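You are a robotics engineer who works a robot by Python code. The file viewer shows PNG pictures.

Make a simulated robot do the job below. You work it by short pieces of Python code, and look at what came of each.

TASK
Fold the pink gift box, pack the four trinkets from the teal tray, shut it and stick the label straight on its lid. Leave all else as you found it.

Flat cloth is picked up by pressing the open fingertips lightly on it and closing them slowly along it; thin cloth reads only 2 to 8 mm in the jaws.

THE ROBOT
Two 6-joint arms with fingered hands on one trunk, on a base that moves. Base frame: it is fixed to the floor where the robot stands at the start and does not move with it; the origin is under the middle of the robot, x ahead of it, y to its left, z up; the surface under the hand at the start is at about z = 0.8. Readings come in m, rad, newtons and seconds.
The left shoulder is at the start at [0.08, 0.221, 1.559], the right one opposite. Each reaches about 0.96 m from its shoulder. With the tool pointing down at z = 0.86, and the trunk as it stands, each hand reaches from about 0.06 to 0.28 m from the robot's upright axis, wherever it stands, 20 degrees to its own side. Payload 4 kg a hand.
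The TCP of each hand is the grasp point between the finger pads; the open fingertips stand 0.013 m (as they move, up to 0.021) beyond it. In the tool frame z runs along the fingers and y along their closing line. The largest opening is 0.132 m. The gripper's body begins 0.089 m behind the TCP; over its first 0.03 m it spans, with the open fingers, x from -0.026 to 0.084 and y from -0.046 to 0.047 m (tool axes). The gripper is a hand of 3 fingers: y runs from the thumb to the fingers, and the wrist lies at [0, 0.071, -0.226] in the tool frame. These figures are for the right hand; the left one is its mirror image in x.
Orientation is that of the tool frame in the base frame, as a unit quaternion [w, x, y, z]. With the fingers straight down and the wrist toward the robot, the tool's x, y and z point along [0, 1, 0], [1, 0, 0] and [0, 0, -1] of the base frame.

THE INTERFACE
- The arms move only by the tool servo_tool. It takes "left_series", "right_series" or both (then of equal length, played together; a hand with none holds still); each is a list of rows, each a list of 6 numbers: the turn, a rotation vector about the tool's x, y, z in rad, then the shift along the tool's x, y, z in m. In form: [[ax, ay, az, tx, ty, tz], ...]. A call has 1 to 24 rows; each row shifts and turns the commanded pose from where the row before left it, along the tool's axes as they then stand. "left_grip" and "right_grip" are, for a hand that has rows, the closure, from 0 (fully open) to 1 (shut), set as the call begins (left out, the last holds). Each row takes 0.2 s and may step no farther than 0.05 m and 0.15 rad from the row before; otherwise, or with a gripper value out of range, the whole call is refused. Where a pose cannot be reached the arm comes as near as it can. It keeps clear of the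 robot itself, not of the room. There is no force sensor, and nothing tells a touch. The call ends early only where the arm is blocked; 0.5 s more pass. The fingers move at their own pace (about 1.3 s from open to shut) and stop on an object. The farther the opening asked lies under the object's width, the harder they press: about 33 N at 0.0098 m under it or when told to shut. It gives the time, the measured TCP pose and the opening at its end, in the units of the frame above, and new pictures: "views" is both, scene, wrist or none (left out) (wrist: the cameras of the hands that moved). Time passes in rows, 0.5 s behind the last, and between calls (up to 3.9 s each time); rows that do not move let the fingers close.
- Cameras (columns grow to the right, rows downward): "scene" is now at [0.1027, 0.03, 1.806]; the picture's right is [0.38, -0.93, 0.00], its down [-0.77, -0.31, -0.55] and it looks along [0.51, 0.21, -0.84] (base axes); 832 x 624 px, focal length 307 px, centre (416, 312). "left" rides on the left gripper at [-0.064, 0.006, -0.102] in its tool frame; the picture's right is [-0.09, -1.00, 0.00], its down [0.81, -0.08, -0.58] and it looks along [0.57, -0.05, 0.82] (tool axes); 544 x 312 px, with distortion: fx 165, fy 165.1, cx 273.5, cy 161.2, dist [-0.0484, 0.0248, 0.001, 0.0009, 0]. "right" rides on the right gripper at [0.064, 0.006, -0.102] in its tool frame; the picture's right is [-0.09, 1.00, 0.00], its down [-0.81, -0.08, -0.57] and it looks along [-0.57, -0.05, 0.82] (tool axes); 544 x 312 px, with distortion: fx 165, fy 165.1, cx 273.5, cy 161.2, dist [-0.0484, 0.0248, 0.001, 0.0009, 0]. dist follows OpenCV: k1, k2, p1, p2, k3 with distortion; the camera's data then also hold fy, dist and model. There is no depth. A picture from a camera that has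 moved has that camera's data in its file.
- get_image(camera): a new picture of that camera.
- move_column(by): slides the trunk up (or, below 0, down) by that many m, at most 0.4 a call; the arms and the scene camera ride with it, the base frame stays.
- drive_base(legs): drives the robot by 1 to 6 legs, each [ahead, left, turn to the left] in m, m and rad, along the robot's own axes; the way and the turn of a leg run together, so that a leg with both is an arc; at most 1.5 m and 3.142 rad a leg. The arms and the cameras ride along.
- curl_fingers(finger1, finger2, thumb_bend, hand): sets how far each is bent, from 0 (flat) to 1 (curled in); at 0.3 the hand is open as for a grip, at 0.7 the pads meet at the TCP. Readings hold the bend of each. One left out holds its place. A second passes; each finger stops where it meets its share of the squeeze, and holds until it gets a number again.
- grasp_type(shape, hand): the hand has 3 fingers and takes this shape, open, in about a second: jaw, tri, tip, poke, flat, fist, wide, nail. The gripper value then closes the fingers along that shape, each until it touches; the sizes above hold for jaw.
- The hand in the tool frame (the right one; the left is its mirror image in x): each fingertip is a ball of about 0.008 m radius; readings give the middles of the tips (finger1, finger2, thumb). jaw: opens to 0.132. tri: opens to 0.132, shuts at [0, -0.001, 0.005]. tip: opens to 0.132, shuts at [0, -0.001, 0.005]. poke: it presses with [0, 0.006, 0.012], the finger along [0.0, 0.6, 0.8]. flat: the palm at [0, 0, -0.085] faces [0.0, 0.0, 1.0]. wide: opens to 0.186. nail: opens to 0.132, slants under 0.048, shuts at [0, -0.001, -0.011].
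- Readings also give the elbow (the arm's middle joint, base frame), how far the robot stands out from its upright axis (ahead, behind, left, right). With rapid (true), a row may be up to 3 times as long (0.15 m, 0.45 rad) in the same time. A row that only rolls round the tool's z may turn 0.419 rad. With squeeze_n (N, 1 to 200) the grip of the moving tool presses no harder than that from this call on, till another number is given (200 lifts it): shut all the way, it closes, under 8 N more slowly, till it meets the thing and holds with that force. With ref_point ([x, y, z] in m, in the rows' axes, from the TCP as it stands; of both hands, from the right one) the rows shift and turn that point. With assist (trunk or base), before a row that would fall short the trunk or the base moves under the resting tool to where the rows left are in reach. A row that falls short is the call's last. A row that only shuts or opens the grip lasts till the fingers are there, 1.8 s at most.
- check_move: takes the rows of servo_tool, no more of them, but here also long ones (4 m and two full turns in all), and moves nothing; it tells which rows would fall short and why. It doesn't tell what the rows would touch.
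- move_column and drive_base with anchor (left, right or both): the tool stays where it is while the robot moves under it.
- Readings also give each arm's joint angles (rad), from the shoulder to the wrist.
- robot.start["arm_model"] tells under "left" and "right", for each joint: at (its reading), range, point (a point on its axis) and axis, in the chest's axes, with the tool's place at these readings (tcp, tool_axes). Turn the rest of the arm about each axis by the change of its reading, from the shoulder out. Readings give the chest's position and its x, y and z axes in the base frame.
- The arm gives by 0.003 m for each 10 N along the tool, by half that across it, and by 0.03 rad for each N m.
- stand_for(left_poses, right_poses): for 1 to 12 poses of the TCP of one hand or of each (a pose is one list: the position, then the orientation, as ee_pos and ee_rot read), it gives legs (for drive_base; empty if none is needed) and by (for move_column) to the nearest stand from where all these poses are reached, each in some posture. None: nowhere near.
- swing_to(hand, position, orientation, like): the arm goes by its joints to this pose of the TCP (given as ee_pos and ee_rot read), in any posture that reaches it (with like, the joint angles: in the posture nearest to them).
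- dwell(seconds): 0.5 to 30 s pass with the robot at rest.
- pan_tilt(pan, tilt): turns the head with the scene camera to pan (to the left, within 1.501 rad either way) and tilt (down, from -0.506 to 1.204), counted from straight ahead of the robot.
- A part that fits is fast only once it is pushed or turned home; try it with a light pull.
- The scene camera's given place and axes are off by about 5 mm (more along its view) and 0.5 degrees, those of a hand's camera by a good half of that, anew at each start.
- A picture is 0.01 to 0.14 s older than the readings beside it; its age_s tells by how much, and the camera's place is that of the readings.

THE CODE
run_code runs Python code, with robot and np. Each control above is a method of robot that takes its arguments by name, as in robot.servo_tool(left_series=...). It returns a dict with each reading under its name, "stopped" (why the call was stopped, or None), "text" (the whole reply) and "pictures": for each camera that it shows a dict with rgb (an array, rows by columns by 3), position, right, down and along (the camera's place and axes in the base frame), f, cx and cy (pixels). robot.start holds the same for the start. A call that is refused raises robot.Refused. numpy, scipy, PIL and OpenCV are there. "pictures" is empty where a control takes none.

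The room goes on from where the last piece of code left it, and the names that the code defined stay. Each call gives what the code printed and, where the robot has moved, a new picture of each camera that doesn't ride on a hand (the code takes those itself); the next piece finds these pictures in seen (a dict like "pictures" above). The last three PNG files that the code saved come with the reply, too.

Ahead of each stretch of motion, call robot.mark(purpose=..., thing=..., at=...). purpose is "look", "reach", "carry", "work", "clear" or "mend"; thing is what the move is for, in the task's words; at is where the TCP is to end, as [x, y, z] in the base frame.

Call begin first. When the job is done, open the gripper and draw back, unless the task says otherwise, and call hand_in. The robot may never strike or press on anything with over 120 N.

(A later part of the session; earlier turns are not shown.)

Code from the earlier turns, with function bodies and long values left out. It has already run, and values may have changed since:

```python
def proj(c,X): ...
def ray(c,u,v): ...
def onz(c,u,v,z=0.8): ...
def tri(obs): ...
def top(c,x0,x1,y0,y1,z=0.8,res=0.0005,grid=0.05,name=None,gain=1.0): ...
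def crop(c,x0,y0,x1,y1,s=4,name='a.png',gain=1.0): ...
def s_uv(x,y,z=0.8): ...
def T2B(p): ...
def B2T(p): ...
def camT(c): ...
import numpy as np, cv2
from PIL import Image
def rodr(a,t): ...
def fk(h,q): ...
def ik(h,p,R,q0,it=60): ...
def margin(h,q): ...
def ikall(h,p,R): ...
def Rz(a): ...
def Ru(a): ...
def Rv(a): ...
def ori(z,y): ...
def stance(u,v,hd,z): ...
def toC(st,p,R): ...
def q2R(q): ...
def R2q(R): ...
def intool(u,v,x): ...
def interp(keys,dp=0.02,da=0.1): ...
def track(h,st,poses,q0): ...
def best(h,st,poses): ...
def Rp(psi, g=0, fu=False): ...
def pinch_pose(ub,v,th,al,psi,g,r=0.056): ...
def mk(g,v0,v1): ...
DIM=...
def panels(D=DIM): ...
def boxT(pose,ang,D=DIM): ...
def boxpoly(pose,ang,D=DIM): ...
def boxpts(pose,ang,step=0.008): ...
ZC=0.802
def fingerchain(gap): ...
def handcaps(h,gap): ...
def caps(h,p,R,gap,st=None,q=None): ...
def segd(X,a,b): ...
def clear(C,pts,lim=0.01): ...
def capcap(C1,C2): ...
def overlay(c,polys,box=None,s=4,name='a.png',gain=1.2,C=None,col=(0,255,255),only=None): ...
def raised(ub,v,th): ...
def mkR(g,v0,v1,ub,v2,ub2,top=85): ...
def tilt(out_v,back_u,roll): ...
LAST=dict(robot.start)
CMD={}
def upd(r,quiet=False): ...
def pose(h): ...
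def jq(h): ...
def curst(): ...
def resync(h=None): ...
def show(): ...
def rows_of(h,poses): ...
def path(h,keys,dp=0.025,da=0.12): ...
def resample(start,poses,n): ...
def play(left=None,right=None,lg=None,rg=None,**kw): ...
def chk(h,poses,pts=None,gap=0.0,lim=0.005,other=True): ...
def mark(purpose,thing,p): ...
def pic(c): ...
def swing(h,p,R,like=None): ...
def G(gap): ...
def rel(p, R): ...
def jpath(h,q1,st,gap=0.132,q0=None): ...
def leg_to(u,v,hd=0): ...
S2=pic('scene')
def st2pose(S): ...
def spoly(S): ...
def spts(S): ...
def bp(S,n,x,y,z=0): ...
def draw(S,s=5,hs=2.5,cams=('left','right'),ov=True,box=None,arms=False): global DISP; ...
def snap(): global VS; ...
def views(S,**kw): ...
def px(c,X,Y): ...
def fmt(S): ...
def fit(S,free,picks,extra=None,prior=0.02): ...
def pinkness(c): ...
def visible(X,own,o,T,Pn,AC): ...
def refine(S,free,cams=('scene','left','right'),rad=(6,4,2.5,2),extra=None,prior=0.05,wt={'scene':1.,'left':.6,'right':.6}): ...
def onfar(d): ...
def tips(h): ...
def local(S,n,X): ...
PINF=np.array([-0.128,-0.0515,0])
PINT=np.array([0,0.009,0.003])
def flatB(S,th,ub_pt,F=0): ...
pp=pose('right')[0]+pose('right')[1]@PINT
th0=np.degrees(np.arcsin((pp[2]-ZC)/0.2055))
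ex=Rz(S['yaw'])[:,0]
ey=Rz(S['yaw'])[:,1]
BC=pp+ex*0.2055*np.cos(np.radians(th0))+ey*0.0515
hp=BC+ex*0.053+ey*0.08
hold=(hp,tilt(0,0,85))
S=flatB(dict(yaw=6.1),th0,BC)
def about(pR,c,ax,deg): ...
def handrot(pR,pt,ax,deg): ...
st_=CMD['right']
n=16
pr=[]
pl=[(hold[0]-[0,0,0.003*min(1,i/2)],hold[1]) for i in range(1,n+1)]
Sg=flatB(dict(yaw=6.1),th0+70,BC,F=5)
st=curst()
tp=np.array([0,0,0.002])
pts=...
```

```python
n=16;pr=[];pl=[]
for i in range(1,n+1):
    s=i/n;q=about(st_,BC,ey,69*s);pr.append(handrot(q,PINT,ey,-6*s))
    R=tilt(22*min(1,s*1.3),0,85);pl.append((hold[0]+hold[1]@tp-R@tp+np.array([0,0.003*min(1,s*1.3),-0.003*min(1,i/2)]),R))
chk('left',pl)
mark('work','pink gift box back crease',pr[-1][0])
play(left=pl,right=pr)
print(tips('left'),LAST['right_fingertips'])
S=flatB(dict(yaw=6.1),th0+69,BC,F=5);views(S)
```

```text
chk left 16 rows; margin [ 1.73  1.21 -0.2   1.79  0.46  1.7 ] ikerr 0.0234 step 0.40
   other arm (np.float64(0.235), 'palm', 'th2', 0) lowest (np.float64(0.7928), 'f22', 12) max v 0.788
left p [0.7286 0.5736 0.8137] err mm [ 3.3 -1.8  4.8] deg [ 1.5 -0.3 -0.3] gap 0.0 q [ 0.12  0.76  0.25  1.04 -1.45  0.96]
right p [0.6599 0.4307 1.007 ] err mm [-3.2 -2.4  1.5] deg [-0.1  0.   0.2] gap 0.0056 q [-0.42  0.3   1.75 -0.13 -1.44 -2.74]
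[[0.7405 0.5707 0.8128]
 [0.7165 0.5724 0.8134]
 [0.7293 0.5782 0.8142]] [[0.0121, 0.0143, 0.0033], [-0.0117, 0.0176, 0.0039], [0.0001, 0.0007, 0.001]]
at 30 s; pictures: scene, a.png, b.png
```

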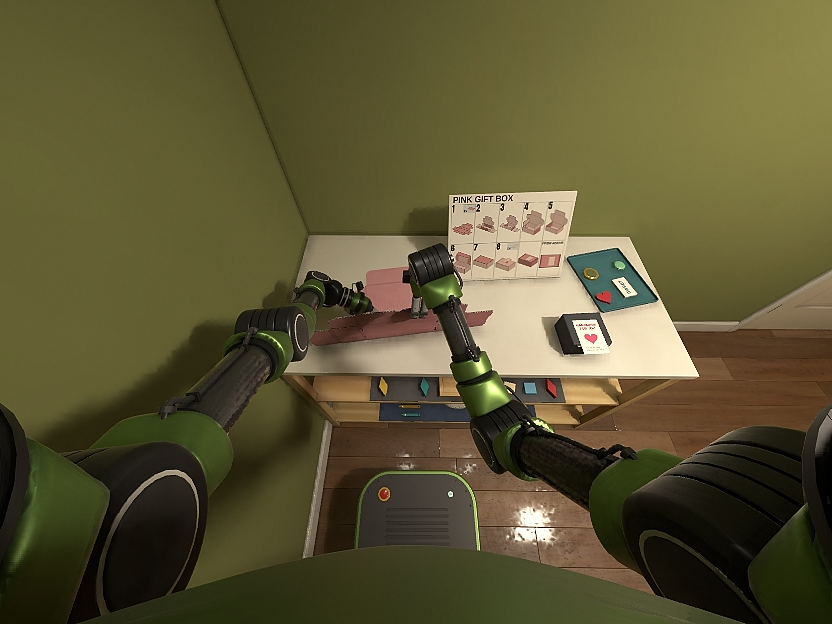

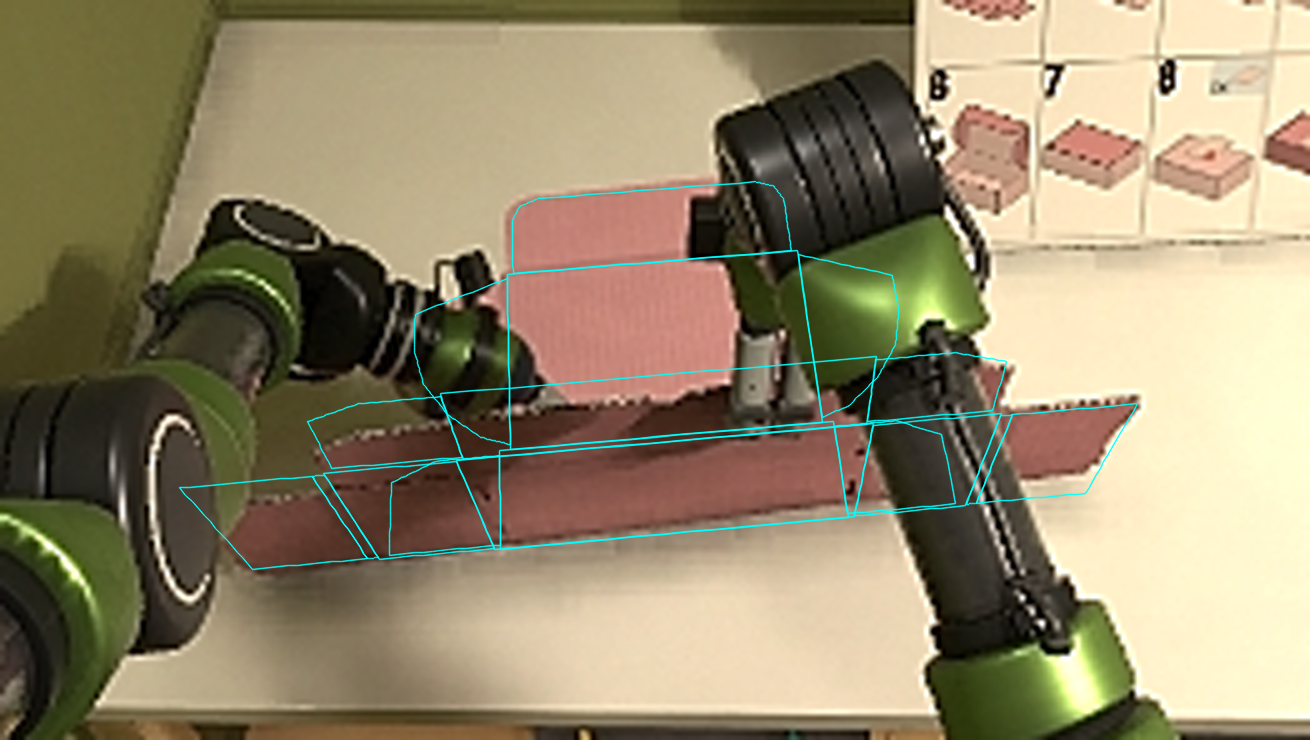

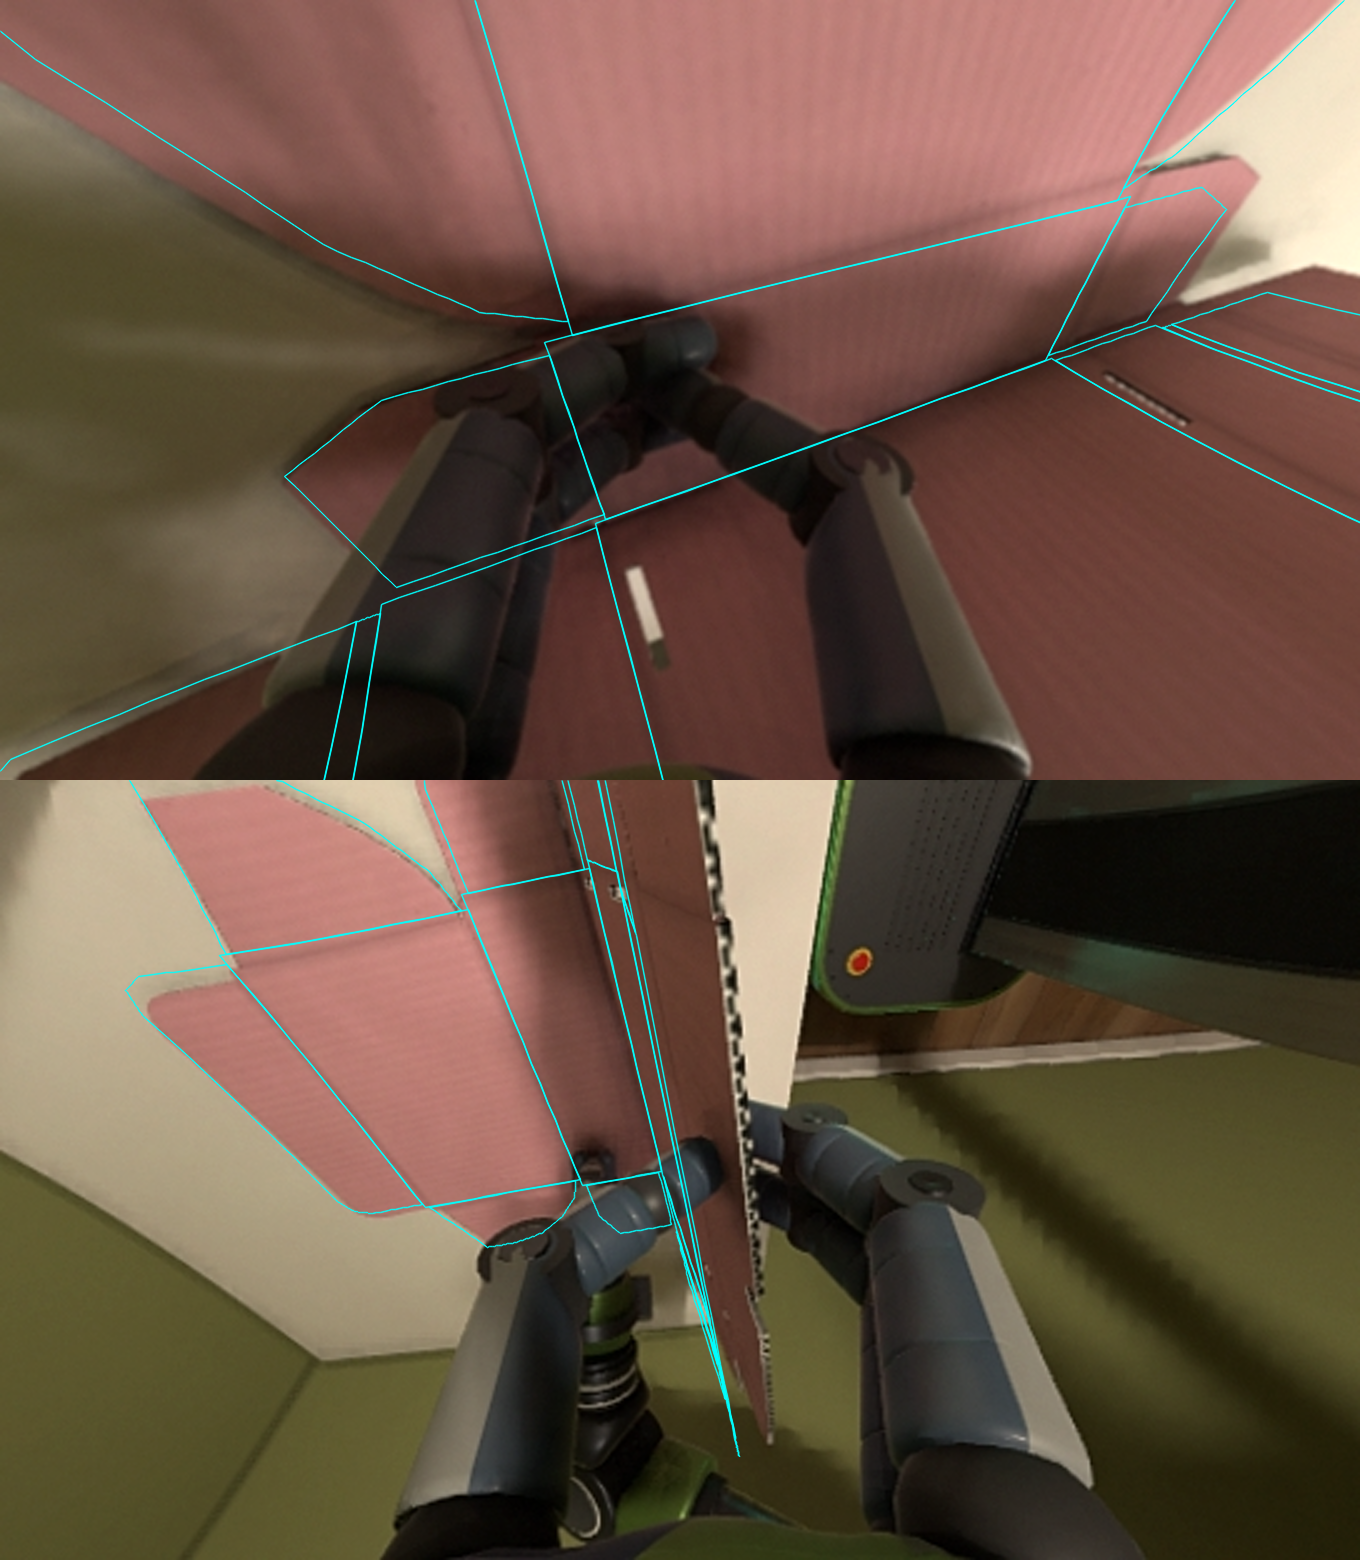

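```python
ZC=0.803
def pinchR(yaw,psi,g=-18): return Rz(yaw)@Rp(psi,g)
Rn=pose('right')[1];Rl=Rz(-6.1)@Rn
print('psi',np.degrees(np.arctan2(-Rl[2,2],Rl[0,2])),'g',-np.degrees(np.arcsin(Rl[1,2])),'y axis',Rl[:,1])
def pinchpose(bc,yaw,th,al,psi,g=-18,dz=0.0):
    Q=Rz(yaw);t=np.radians(th);a=np.radians(al)
    pp=np.array(bc)+Q@np.array([-0.155*np.cos(t)-0.0505*np.cos(a),-0.0515,0.155*np.sin(t)+0.0505*np.sin(a)+dz]);R=pinchR(yaw,psi,g)
    return pp-R@PINT,R
# stage a: left hand out, box a little to the right
outL=(np.array([0.715,0.695,0.90]),tilt(0,0,90))
pl=path('left',[(CMD['left'][0]+[0,0.02,0.03],tilt(18,0,86)),outL],0.025)
chk('left',pl,spts(flatB(dict(yaw=6.1),82,BC)),lim=0.01)
keys=[];SS=[]
for s in np.linspace(0,1,9)[1:]:
    bc=np.array([0.681+0.044*s**2,0.4865-0.106*s,ZC]);yw=6.1*(1-s);th=82*(1-s);al=82+8*s;psi=97+28*s
    keys.append(pinchpose(bc,yw,th,al,psi,dz=0.002));d=flatB(dict(yaw=yw),th,bc,F=al-th);d['B']=max(th,65);SS.append(d)
pr=path('right',keys,0.025);chk('right',pr)
CL=caps('left',*outL,0,curst(),ik('left',*toC(curst(),*outL),jq('left'))[0])
for d in SS: print(clear(CL,spts(d),0.1)[:1],spoly(d)['T'][2].round(3),spoly(d)['dR'][5].round(3))
print(robot.check_move(right_series=rows_of('right',pr))['text'])
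```

```text
psi 94.52782765561598 g -6.780119180289656 y axis [-0.9949  0.0534  0.0852]
chk left 7 rows; margin [1.66 1.48 0.41 1.85 0.26 1.56] ikerr 0.0001 step 0.21
   other arm (np.float64(0.156), 'palm', 'f22', 0) lowest (np.float64(0.8081), 'f22', 0) max v 0.828
    (0, [(0.005, 'f22', 'B'), (0.006, 'f12', 'B'), (0.007, 'f12', 'lid')])
chk right 16 rows; margin [1.51 1.3  0.77 2.64 0.46 0.15] ikerr 0.0000 step 0.13
   other arm (np.float64(0.159), 'f22', 'palm', 0) lowest (np.float64(0.8362), 'th2', 15) max v 0.445
[(np.float64(0.061), 'f22', 'IL')] [0.949 0.602 0.803] [0.895 0.317 0.803]
[(np.float64(0.07), 'f22', 'IL')] [0.952 0.585 0.82 ] [0.895 0.301 0.815]
[(np.float64(0.075), 'f22', 'IL')] [0.95  0.568 0.869] [0.891 0.285 0.85 ]
[(np.float64(0.078), 'f22', 'IL')] [0.94  0.55  0.916] [0.882 0.268 0.884]
[(np.float64(0.08), 'f22', 'IL')] [0.924 0.533 0.959] [0.869 0.252 0.914]
[(np.float64(0.082), 'f22', 'IL')] [0.901 0.516 0.998] [0.852 0.236 0.942]
[(np.float64(0.085), 'th2', 'IL')] [0.874 0.499 1.03 ] [0.831 0.22  0.965]
[(np.float64(0.089), 'th2', 'IL')] [0.842 0.484 1.055] [0.809 0.206 0.982]
every row is in reach
right fingertips at the last pose, as now bent (base frame): [[0.623, 0.169, 0.856], [0.63, 0.19, 0.864], [0.639, 0.175, 0.854]]
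at 30 s; pictures: scene
```

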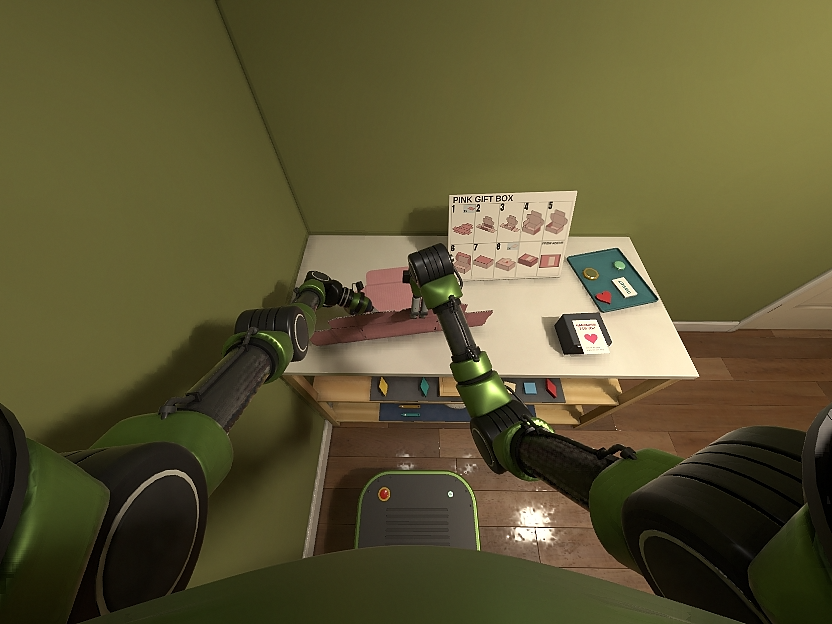

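```python
RL0=Rz(-6.1)@CMD['right'][1];PSI0=np.degrees(np.arctan2(-RL0[2,2],RL0[0,2]))
def pinchR(yaw,psi,g=None): return Rz(yaw)@Rv(psi-PSI0)@RL0
outL=(np.array([0.715,0.715,0.91]),tilt(0,0,90))
pl=path('left',[(CMD['left'][0]+[0,0.02,0.03],tilt(18,0,86)),outL],0.025);chk('left',pl)
for vb,yf in[(0.45,2),(0.45,6.1),(0.47,0)]:
    keys=[];SS=[]
    for s in np.linspace(0,1,9)[1:]:
        bc=np.array([0.681+0.035*s**2,0.4865+(vb-0.4865)*min(1,1.5*s),ZC]);yw=6.1+(yf-6.1)*s;th=82*(1-s);al=82+8*s;psi=PSI0+(125-PSI0)*s
        keys.append(pinchpose(bc,yw,th,al,psi,dz=0.002));d=flatB(dict(yaw=yw),th,bc,F=al-th);d['B']=max(th,65);SS.append(d)
    pr=path('right',keys+[pinchpose(bc,yw,0,90,145)],0.025);chk('right',pr)
    CL=caps('left',*outL,0,curst(),ik('left',*toC(curst(),*outL),jq('left'))[0])
    print([clear(CL,spts(d),0.2)[0] for d in SS[::2]])
```

```text
chk left 8 rows; margin [1.62 1.48 0.41 1.85 0.22 1.57] ikerr 0.0001 step 0.21
   other arm (np.float64(0.156), 'palm', 'f22', 0) lowest (np.float64(0.8081), 'f22', 0) max v 0.848
chk right 18 rows; margin [1.45 1.35 0.62 2.74 0.41 0.23] ikerr 0.0000 step 0.27
   other arm (np.float64(0.144), 'body', 'th0', 17) lowest (np.float64(0.8304), 'th2', 17) max v 0.459
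[(np.float64(0.067), 'f22', 'IL'), (np.float64(0.085), 'f22', 'IL'), (np.float64(0.087), 'th2', 'eBL'), (np.float64(0.08), 'th2', 'eBL')]
chk right 18 rows; margin [1.46 1.36 0.56 2.75 0.41 0.16] ikerr 0.0001 step 0.29
   other arm (np.float64(0.145), 'body', 'th0', 17) lowest (np.float64(0.8304), 'th2', 17) max v 0.458
[(np.float64(0.069), 'f22', 'IL'), (np.float64(0.09), 'f22', 'IL'), (np.float64(0.085), 'th2', 'eBL'), (np.float64(0.076), 'th0', 'dL')]
chk right 18 rows; margin [1.44 1.37 0.58 2.73 0.41 0.27] ikerr 0.0000 step 0.28
   other arm (np.float64(0.124), 'body', 'th0', 17) lowest (np.float64(0.8304), 'th2', 17) max v 0.463
[(np.float64(0.066), 'f22', 'IL'), (np.float64(0.082), 'f22', 'IL'), (np.float64(0.077), 'th2', 'eBL'), (np.float64(0.069), 'th2', 'eBL')]
at 30 s; pictures: none, as the robot has not moved
```

```python
outL=(np.array([0.715,0.70,0.91]),tilt(0,0,90))
pl=path('left',[(CMD['left'][0]+[0,0.02,0.03],tilt(18,0,86)),outL],0.025)
mark('clear','pink gift box back wall',outL[0]);play(left=pl)
snap();V_a=dict(VS)
vb,yf=0.45,2;keys=[]
for s in np.linspace(0,1,9)[1:]:
    bc=np.array([0.681+0.035*s**2,0.4865+(vb-0.4865)*min(1,1.5*s),ZC]);yw=6.1+(yf-6.1)*s;th=82*(1-s);al=82+8*s;psi=PSI0+(125-PSI0)*s
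    keys.append(pinchpose(bc,yw,th,al,psi,dz=0.003))
pr=path('right',keys,0.02)
mark('work','pink gift box front and back wall',keys[-1][0]);play(right=pr)
print(LAST['right_fingertips'])
S=flatB(dict(yaw=2),0,bc,F=90);S['B']=62;views(S)
```

```text
left p [0.7151 0.6952 0.9142] err mm [ 0.1 -4.8  4.2] deg [ 1.4  0.2 -0.2] gap 0.0 q [ 0.2   0.46  1.23  0.68 -1.79  1.49]
right p [0.6614 0.4324 1.0088] err mm [-1.6 -0.8  3.3] deg [-0.  -0.1  0.2] gap 0.0057 q [-0.42  0.3   1.75 -0.13 -1.44 -2.74]
left p [0.7151 0.6951 0.9141] err mm [ 0.1 -4.9  4.1] deg [ 1.4  0.2 -0.2] gap 0.0 q [ 0.2   0.46  1.23  0.68 -1.79  1.49]
right p [0.5714 0.3908 0.8542] err mm [-0.6 -1.7  0.5] deg [-0.3  0.4  0.1] gap 0.0066 q [-0.34  0.3   1.29  0.02 -1.49 -2.72]
[[0.0123, 0.0158, 0.003], [-0.0118, 0.0196, 0.0047], [-0.0005, 0.002, 0.0008]]
at 37 s; pictures: scene, a.png, b.png
```

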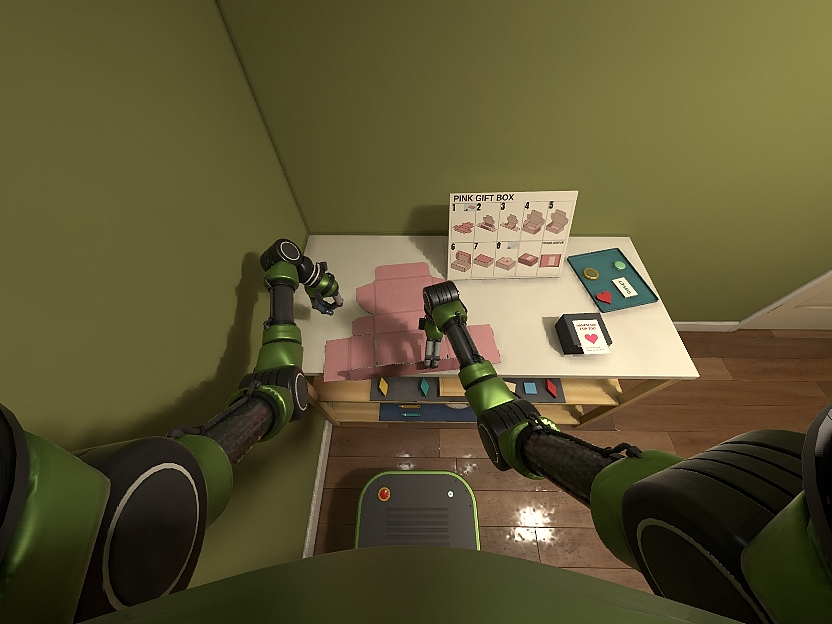

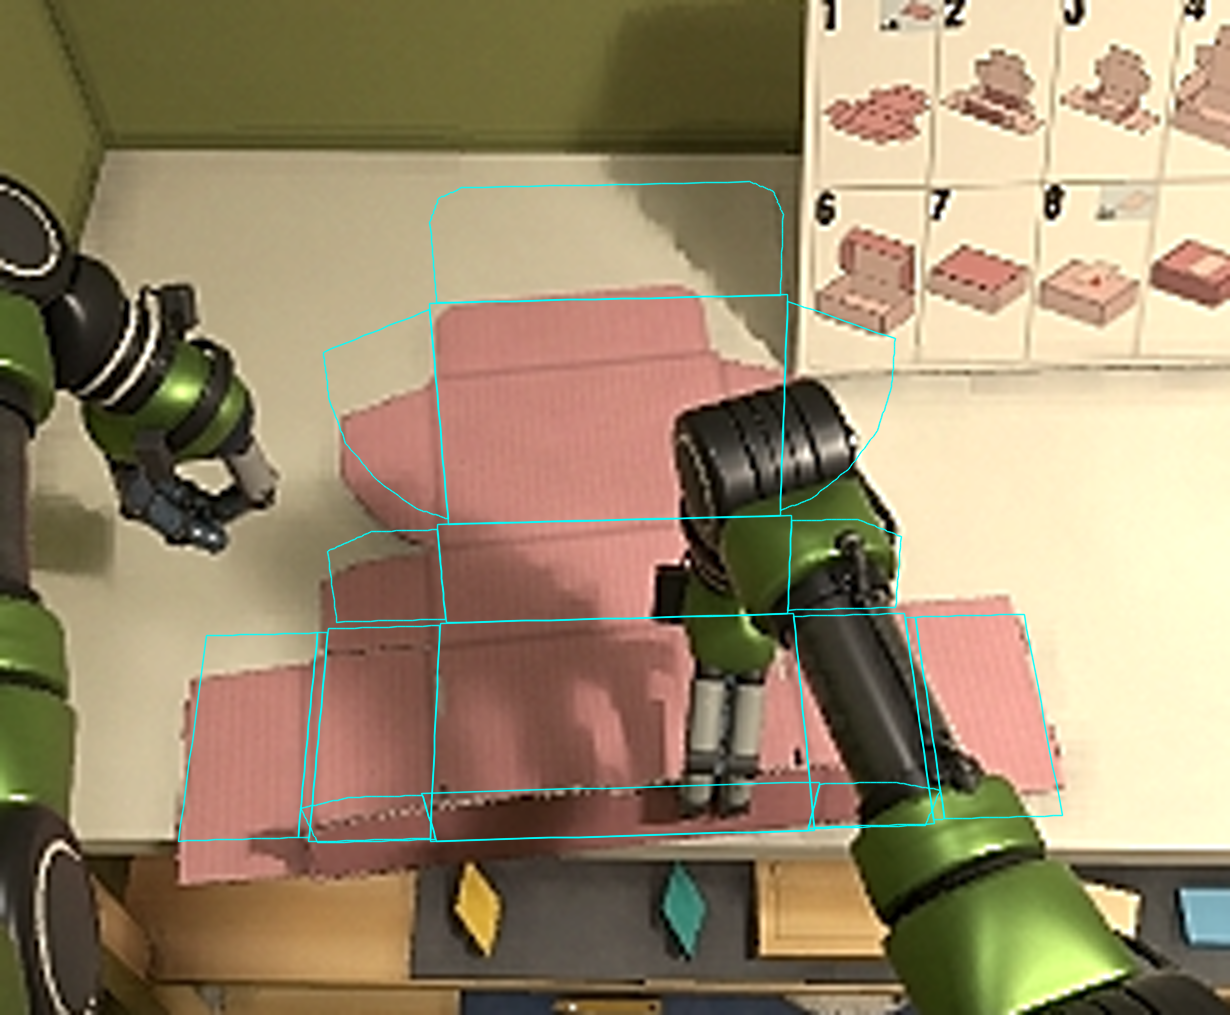

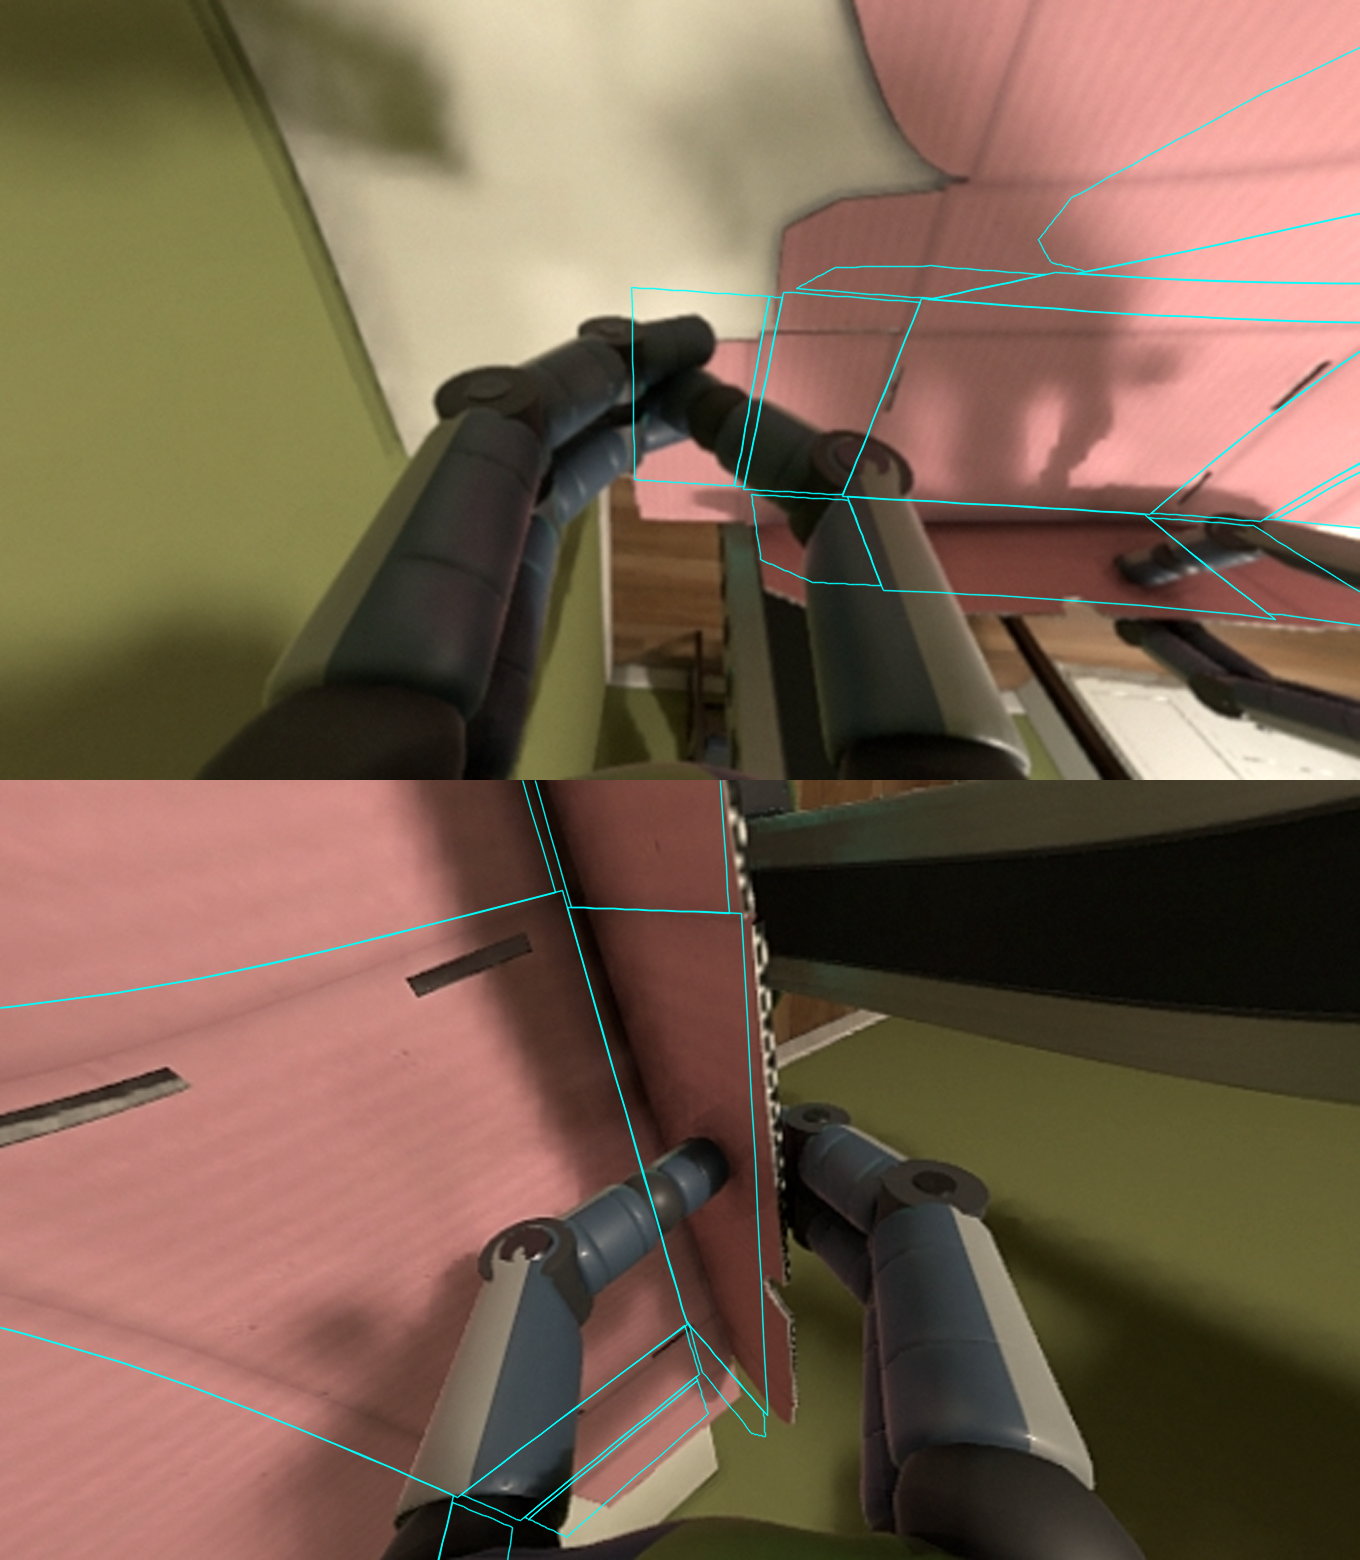

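```python
S=dict(u=0.625,v=0.45,z=ZC,yaw=5,pitch=0,roll=0,F=90,B=5,lid=0)
def pinchc(d,w=0.5):
    return list((bp(d,'F',*PINF)-(pose('right')[0]+pose('right')[1]@PINT))*1000*w)
S=fit(S,['u','v','z','yaw','pitch','roll','F','B','lid'],[('scene','base',2,430,647),('scene','B',2,428,545),('scene','lid',2,435,380),('scene','lid',3,718,349),('scene','IL',2,191,681),('scene','IL',3,180,884),('scene','IR',2,1008,597),('scene','IR',3,1056,789),('scene','dL',5,341,418),('scene','T',('e',4),560,295),('left','base',2,901,331),('left','B',2,949,184),('left','eBL',2,784,230),('left','IL',3,641,519),('right','F',3,752,914)],extra=pinchc)
draw(S)
for k in('base','B','lid','T'): print(k,spoly(S)[k][:5].round(3).tolist())
Image.fromarray(np.vstack([overlay(V_a[c],{},box=(0,0,544,312),s=2.2,name=None) for c in('left','right')])).save('c.png')
```

```text
fit rms 0.91 {'u': 0.6276, 'v': 0.4493, 'z': 0.8093, 'yaw': 6.5, 'pitch': 2.8, 'roll': -0.6, 'F': 94.0, 'B': 5.7, 'lid': -3.7}
   res [-0.8  0.4 -0.2  0.9 -0.9 -0.4 -0.   0.5 -0.4 -0.3 -1.   0.6  0.3 -0.2  2.2  0.2 -0.2  0.  -0.1 -2.7  0.9  0.6  0.1 -0.1 -1.5 -0.7 -1.2 -0.1 -0.3  0.1 -0.4
  3.3]
base [[0.564, 0.322, 0.814], [0.718, 0.339, 0.807], [0.691, 0.577, 0.804], [0.537, 0.559, 0.812]]
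B [[0.718, 0.343, 0.807], [0.691, 0.573, 0.804], [0.767, 0.582, 0.808], [0.793, 0.352, 0.811]]
lid [[0.792, 0.36, 0.811], [0.768, 0.574, 0.808], [0.919, 0.591, 0.806], [0.943, 0.377, 0.808]]
T [[0.943, 0.381, 0.808], [0.919, 0.587, 0.806], [0.969, 0.593, 0.806], [0.983, 0.588, 0.805], [0.991, 0.575, 0.806]]
at 37 s; pictures: a.png, b.png, c.png
```

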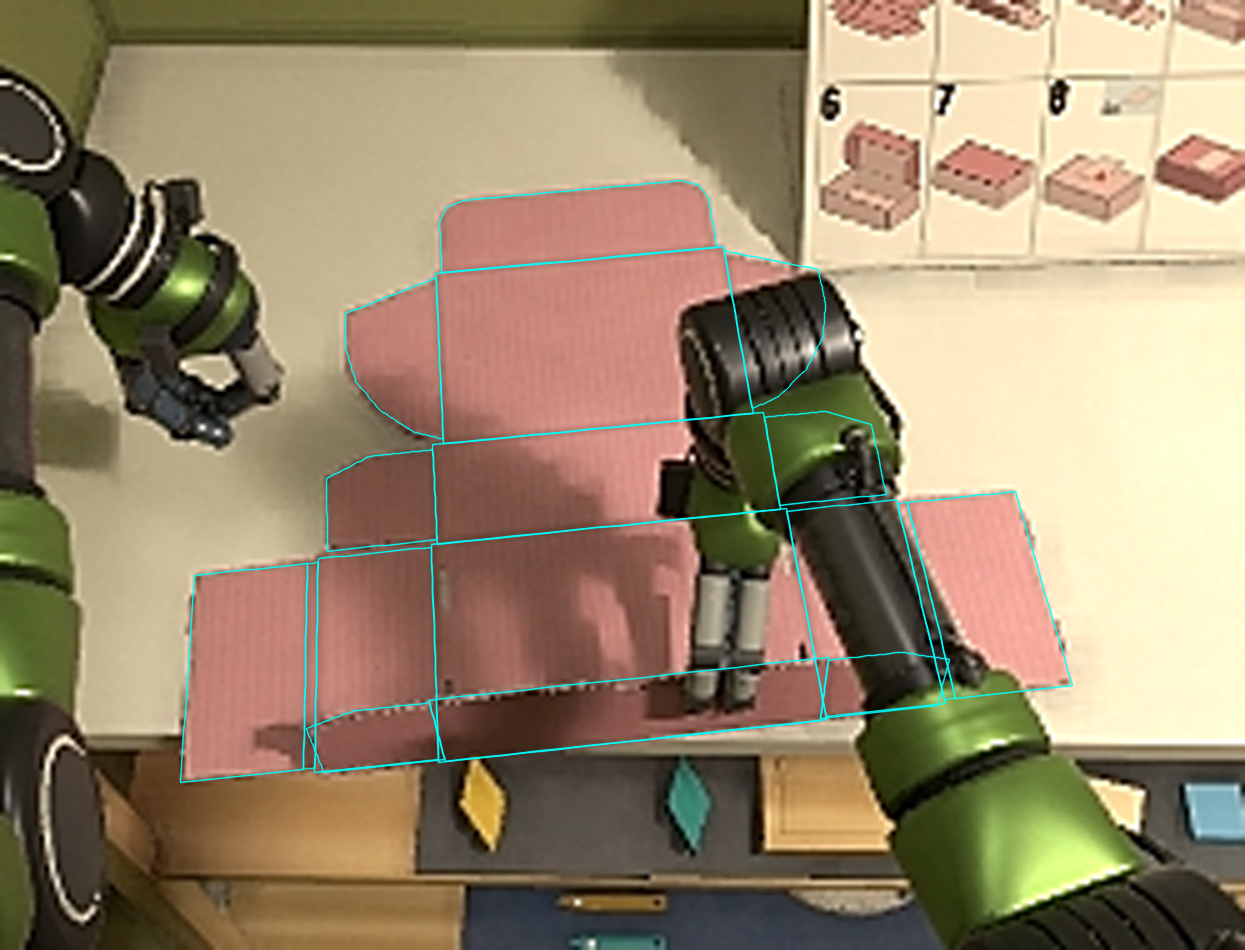

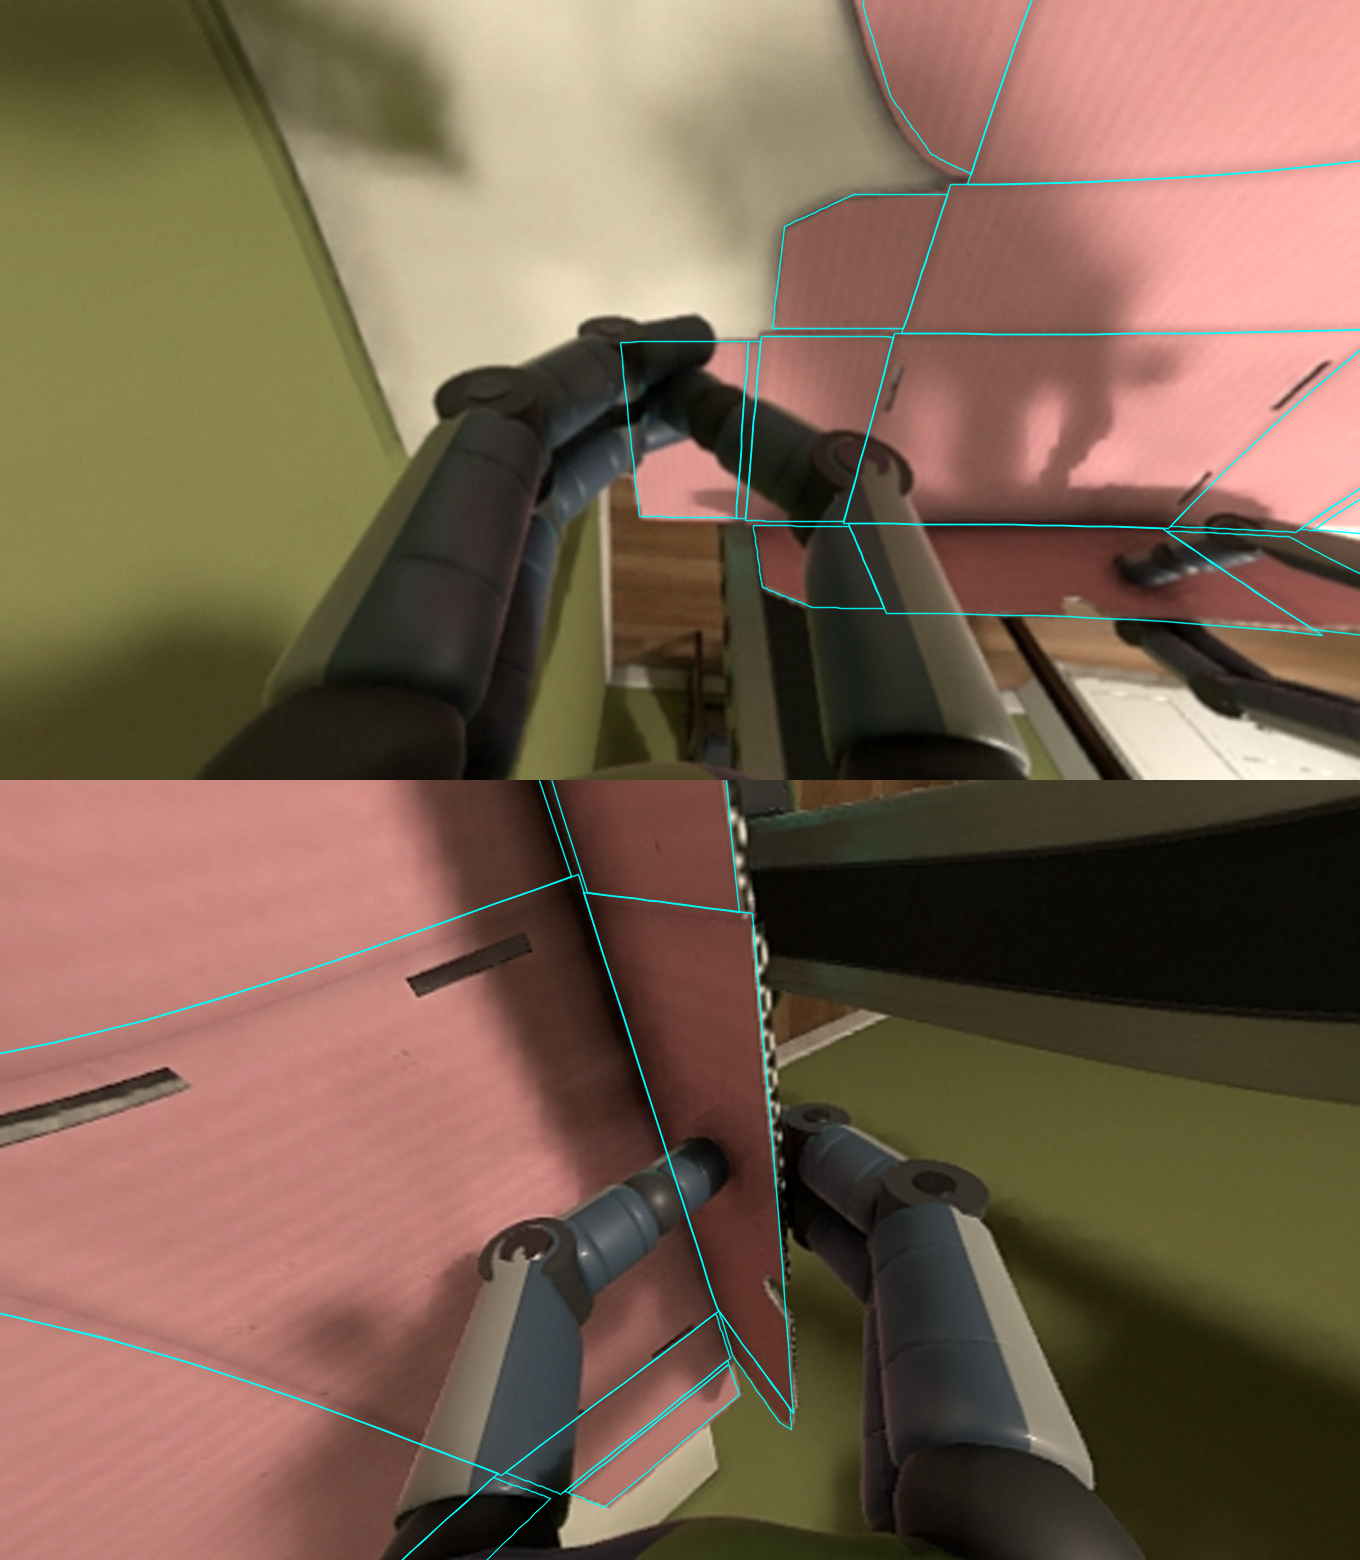

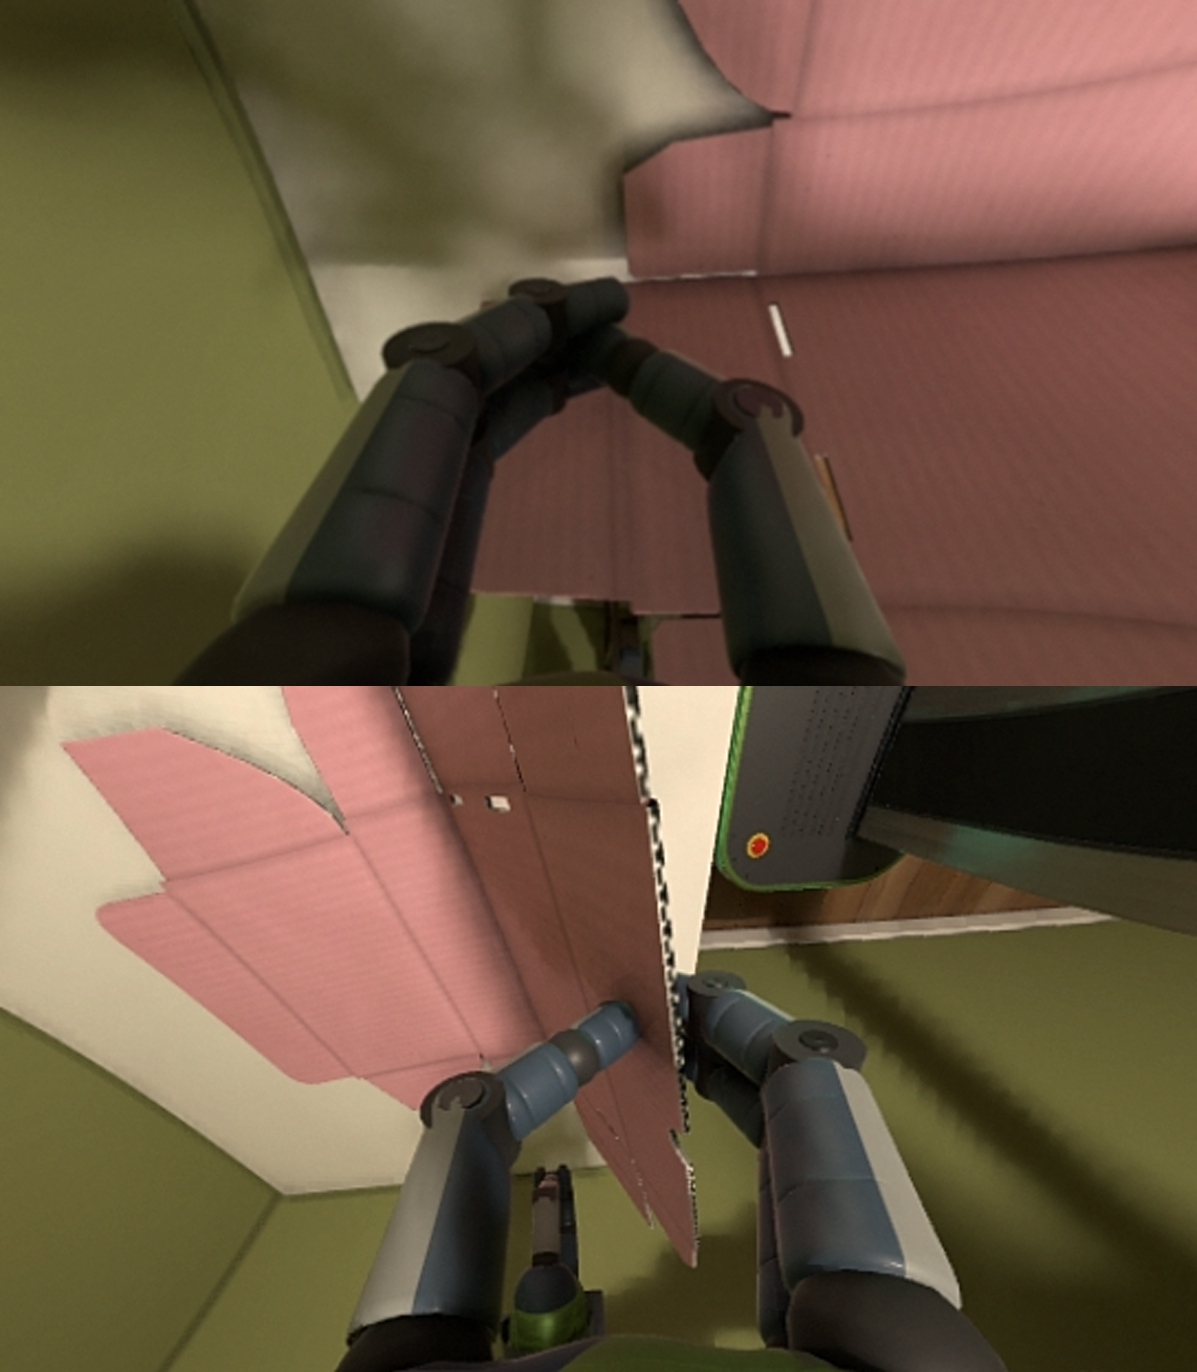

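```python
S_now=dict(S)
print('card corner now/before');Image.fromarray(np.hstack([top(c,0.86,1.1,0.2,0.45,z=0.802,res=0.0005) for c in(S2,VS['scene'])])).save('c.png')
RLb=Rz(-S['yaw'])@CMD['right'][1];print(RLb, 'tips in F',local(S,'F',tips('right')))
def bc2S(bc,yaw,**k):
    t=np.array(bc)-Rz(yaw)@np.array([DIM['a'],0,0]);return dict(u=t[0],v=t[1],z=ZC,yaw=yaw,**k)
def seqL(vb,ub0=0.615,ub1=0.70):
    K=[];R0=tilt(48,-8,90)
    for ph in np.linspace(0,98,8):
        ub=ub0+(ub1-ub0)*ph/98;Q=Rv(-ph);K.append((np.array([ub,vb,ZC])+Q@np.array([0.165,0.15,0.02]),Q@R0))
    K=[(K[0][0]+[0,0.05,0],R0)]+K
    K+=[(K[-1][0]+[0,0.06,0],K[-1][1]),(np.array([ub1+0.03,vb+0.2,0.87]),tilt(40,0,90)),(np.array([ub1+0.025,vb+0.175,0.83]),tilt(40,0,90)),(np.array([ub1-0.06,vb+0.14,0.83]),tilt(25,0,90)),(np.array([ub1-0.18,vb+0.21,0.85]),tilt(10,0,90)),(np.array([ub1-0.1,vb+0.14,0.83]),tilt(10,0,90)),
        (np.array([ub1-0.08,vb+0.29,0.84]),tilt(40,-15,100)),(np.array([ub1-0.08,vb+0.25,0.84]),tilt(40,-15,100)),(np.array([ub1-0.08,vb+0.12,0.94]),tilt(25,0,90)),(np.array([ub1-0.08,vb+0.05,0.88]),tilt(0,0,90)),(np.array([ub1-0.08,vb+0.115,0.835]),tilt(0,0,90))]
    return interp(K,0.04,0.2)
def seqR(vb,ub0=0.615,ub1=0.70):
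    K=[]
    for ub,ro,ps in[(ub0,0,0),(ub0,10,0),(ub1,0,5),(ub1,0,-15),(ub1,10,-15)]:
        K.append((np.array([ub-0.15,vb-0.05,0.855]),Ru(ro)@Rv(ps)@RLb))
    return interp(K,0.04,0.2)
for vb in(0.35,):
  LS,RS=seqL(vb),seqR(vb)
  for ur in(0.10,0.15,0.2):
    for vr in(0.3,0.36,0.43):
      for zs in(1.25,1.32,1.39):
        st=stance(ur,vr,0,zs);ql,_=ik('left',*toC(st,*LS[0]),jq('left'));qr,_=ik('right',*toC(st,*RS[0]),jq('right'))
        a=track('left',st,LS,ql);b=track('right',st,RS,qr)
        print(ur,vr,zs,'L %.2f j%d e%.3f s%.2f'%(a[1].min(),a[1].argmin(),a[2],a[3]),' R %.2f j%d e%.3f'%(b[1].min(),b[1].argmin(),b[2]))
```

```text
card corner now/before
[[-0.1928 -0.8069 -0.5583]
 [-0.9791  0.1206  0.1637]
 [-0.0648  0.5782 -0.8133]] tips in F [[-0.1235 -0.0619 -0.0074]
 [-0.1261 -0.0376 -0.0071]
 [-0.1199 -0.0513  0.0079]]
0.1 0.3 1.25 L -0.25 j4 e0.000 s0.22  R -0.15 j4 e0.000
0.1 0.3 1.32 L -1.61 j2 e0.040 s0.40  R 0.05 j4 e0.000
0.1 0.3 1.39 L -0.89 j2 e0.079 s0.58  R 0.25 j4 e0.000
0.1 0.36 1.25 L -0.15 j4 e0.000 s0.20  R -0.17 j4 e0.000
0.1 0.36 1.32 L -0.04 j4 e0.018 s0.28  R 0.04 j4 e0.000
0.1 0.36 1.39 L -0.01 j4 e0.061 s0.43  R 0.24 j4 e0.000
0.1 0.43 1.25 L -0.01 j4 e0.000 s0.20  R -0.19 j4 e0.000
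0.1 0.43 1.32 L 0.11 j4 e0.000 s0.21  R 0.02 j4 e0.000
0.1 0.43 1.39 L 0.14 j4 e0.045 s0.40  R 0.16 j5 e0.000
0.15 0.3 1.25 L -0.31 j4 e0.000 s0.21  R -0.19 j4 e0.000
0.15 0.3 1.32 L -0.21 j4 e0.000 s0.22  R 0.03 j4 e0.000
0.15 0.3 1.39 L -1.57 j2 e0.043 s0.40  R 0.22 j4 e0.000
0.15 0.36 1.25 L -0.18 j4 e0.000 s0.20  R -0.20 j4 e0.000
0.15 0.36 1.32 L -0.07 j4 e0.000 s0.20  R 0.00 j4 e0.000
0.15 0.36 1.39 L -1.63 j2 e0.024 s0.39  R 0.20 j4 e0.000
0.15 0.43 1.25 L -0.02 j4 e0.000 s0.21  R -0.21 j4 e0.000
0.15 0.43 1.32 L 0.11 j4 e0.000 s0.21  R -0.02 j4 e0.000
0.15 0.43 1.39 L 0.10 j4 e0.000 s0.23  R 0.17 j5 e0.000
0.2 0.3 1.25 L -0.37 j4 e0.000 s0.22  R -0.21 j4 e0.000
0.2 0.3 1.32 L -0.27 j4 e0.000 s0.21  R -0.00 j4 e0.000
0.2 0.3 1.39 L -0.27 j4 e0.000 s0.22  R 0.20 j4 e0.000
0.2 0.36 1.25 L -0.22 j4 e0.000 s0.21  R -0.23 j4 e0.000
0.2 0.36 1.32 L -0.14 j4 e0.000 s0.20  R -0.02 j4 e0.000
0.2 0.36 1.39 L -0.14 j4 e0.000 s0.21  R 0.18 j4 e0.000
0.2 0.43 1.25 L -0.03 j4 e0.000 s0.21  R -0.25 j4 e0.000
0.2 0.43 1.32 L 0.05 j4 e0.000 s0.21  R -0.04 j4 e0.000
0.2 0.43 1.39 L 0.04 j4 e0.000 s0.21  R 0.17 j4 e0.000
at 37 s; pictures: c.png
```

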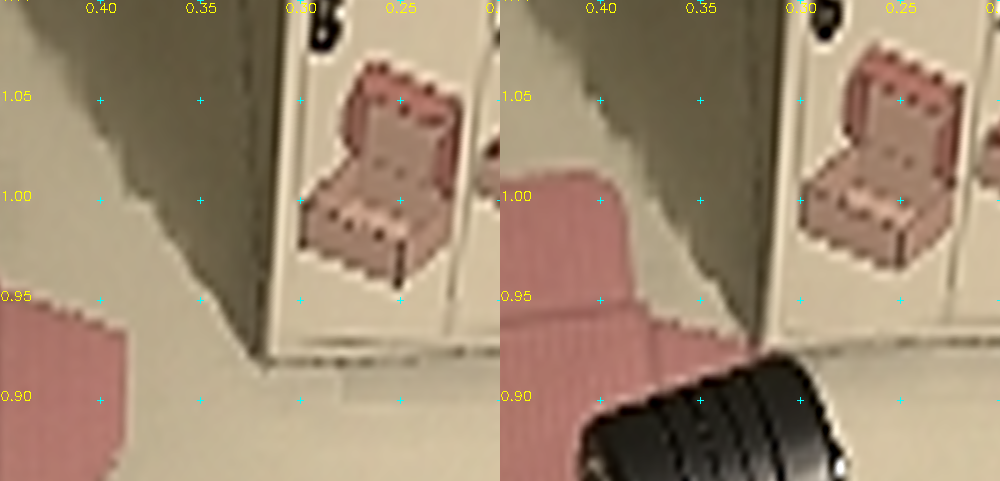

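```python
ST2=stance(0.17,0.425,0,1.37);stc=curst()
def rel2(p,R,ST):
    pc,Rc=toC(ST,p,R);c=curst();return c[0]+c[1]@pc,c[1]@Rc
p0,R0=CMD['right']
keys=[(p0+np.array(d),Rz(y)@R0) for d,y in[((-0.05,0.0,0.004),0),((-0.10,-0.015,0.006),-1),((-0.118,-0.05,0.008),-3),((-0.12,-0.10,0.008),-5)]]
pr=path('right',keys,0.014);chk('right',pr)
preF=(np.array([0.745,0.585,0.875]),tilt(46,-8,90))
pl=path('left',[rel2(*preF,ST2)],0.02,0.08);chk('left',pl,spts(S_now),gap=0.07,lim=0.02)
print(rel2(*preF,ST2)[0])
print(robot.check_move(right_series=rows_of('right',pr))['text']);print(robot.check_move(left_series=rows_of('left',pl))['text'])
```

```text
chk right 15 rows; margin [1.49 1.06 0.78 2.83 0.41 0.2 ] ikerr 0.0000 step 0.05
   other arm (np.float64(0.227), 'wrist', 'palm', 0) lowest (np.float64(0.838), 'th2', 0) max v 0.434
chk left 11 rows; margin [1.56 1.48 1.16 1.37 0.18 1.54] ikerr 0.0000 step 0.07
   other arm (np.float64(0.13), 'th2', 'body', 10) lowest (np.float64(0.8907), 'f22', 0) max v 0.867
[0.6699 0.5913 0.9634]
every row is in reach
right fingertips at the last pose, as now bent (base frame): [[0.49, 0.167, 0.867], [0.496, 0.19, 0.871], [0.507, 0.173, 0.863]]
every row is in reach
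left fingertips at the last pose, as now bent (base frame): [[0.803, 0.398, 0.966], [0.78, 0.403, 0.965], [0.793, 0.406, 0.963]]
at 37 s; pictures: scene
```

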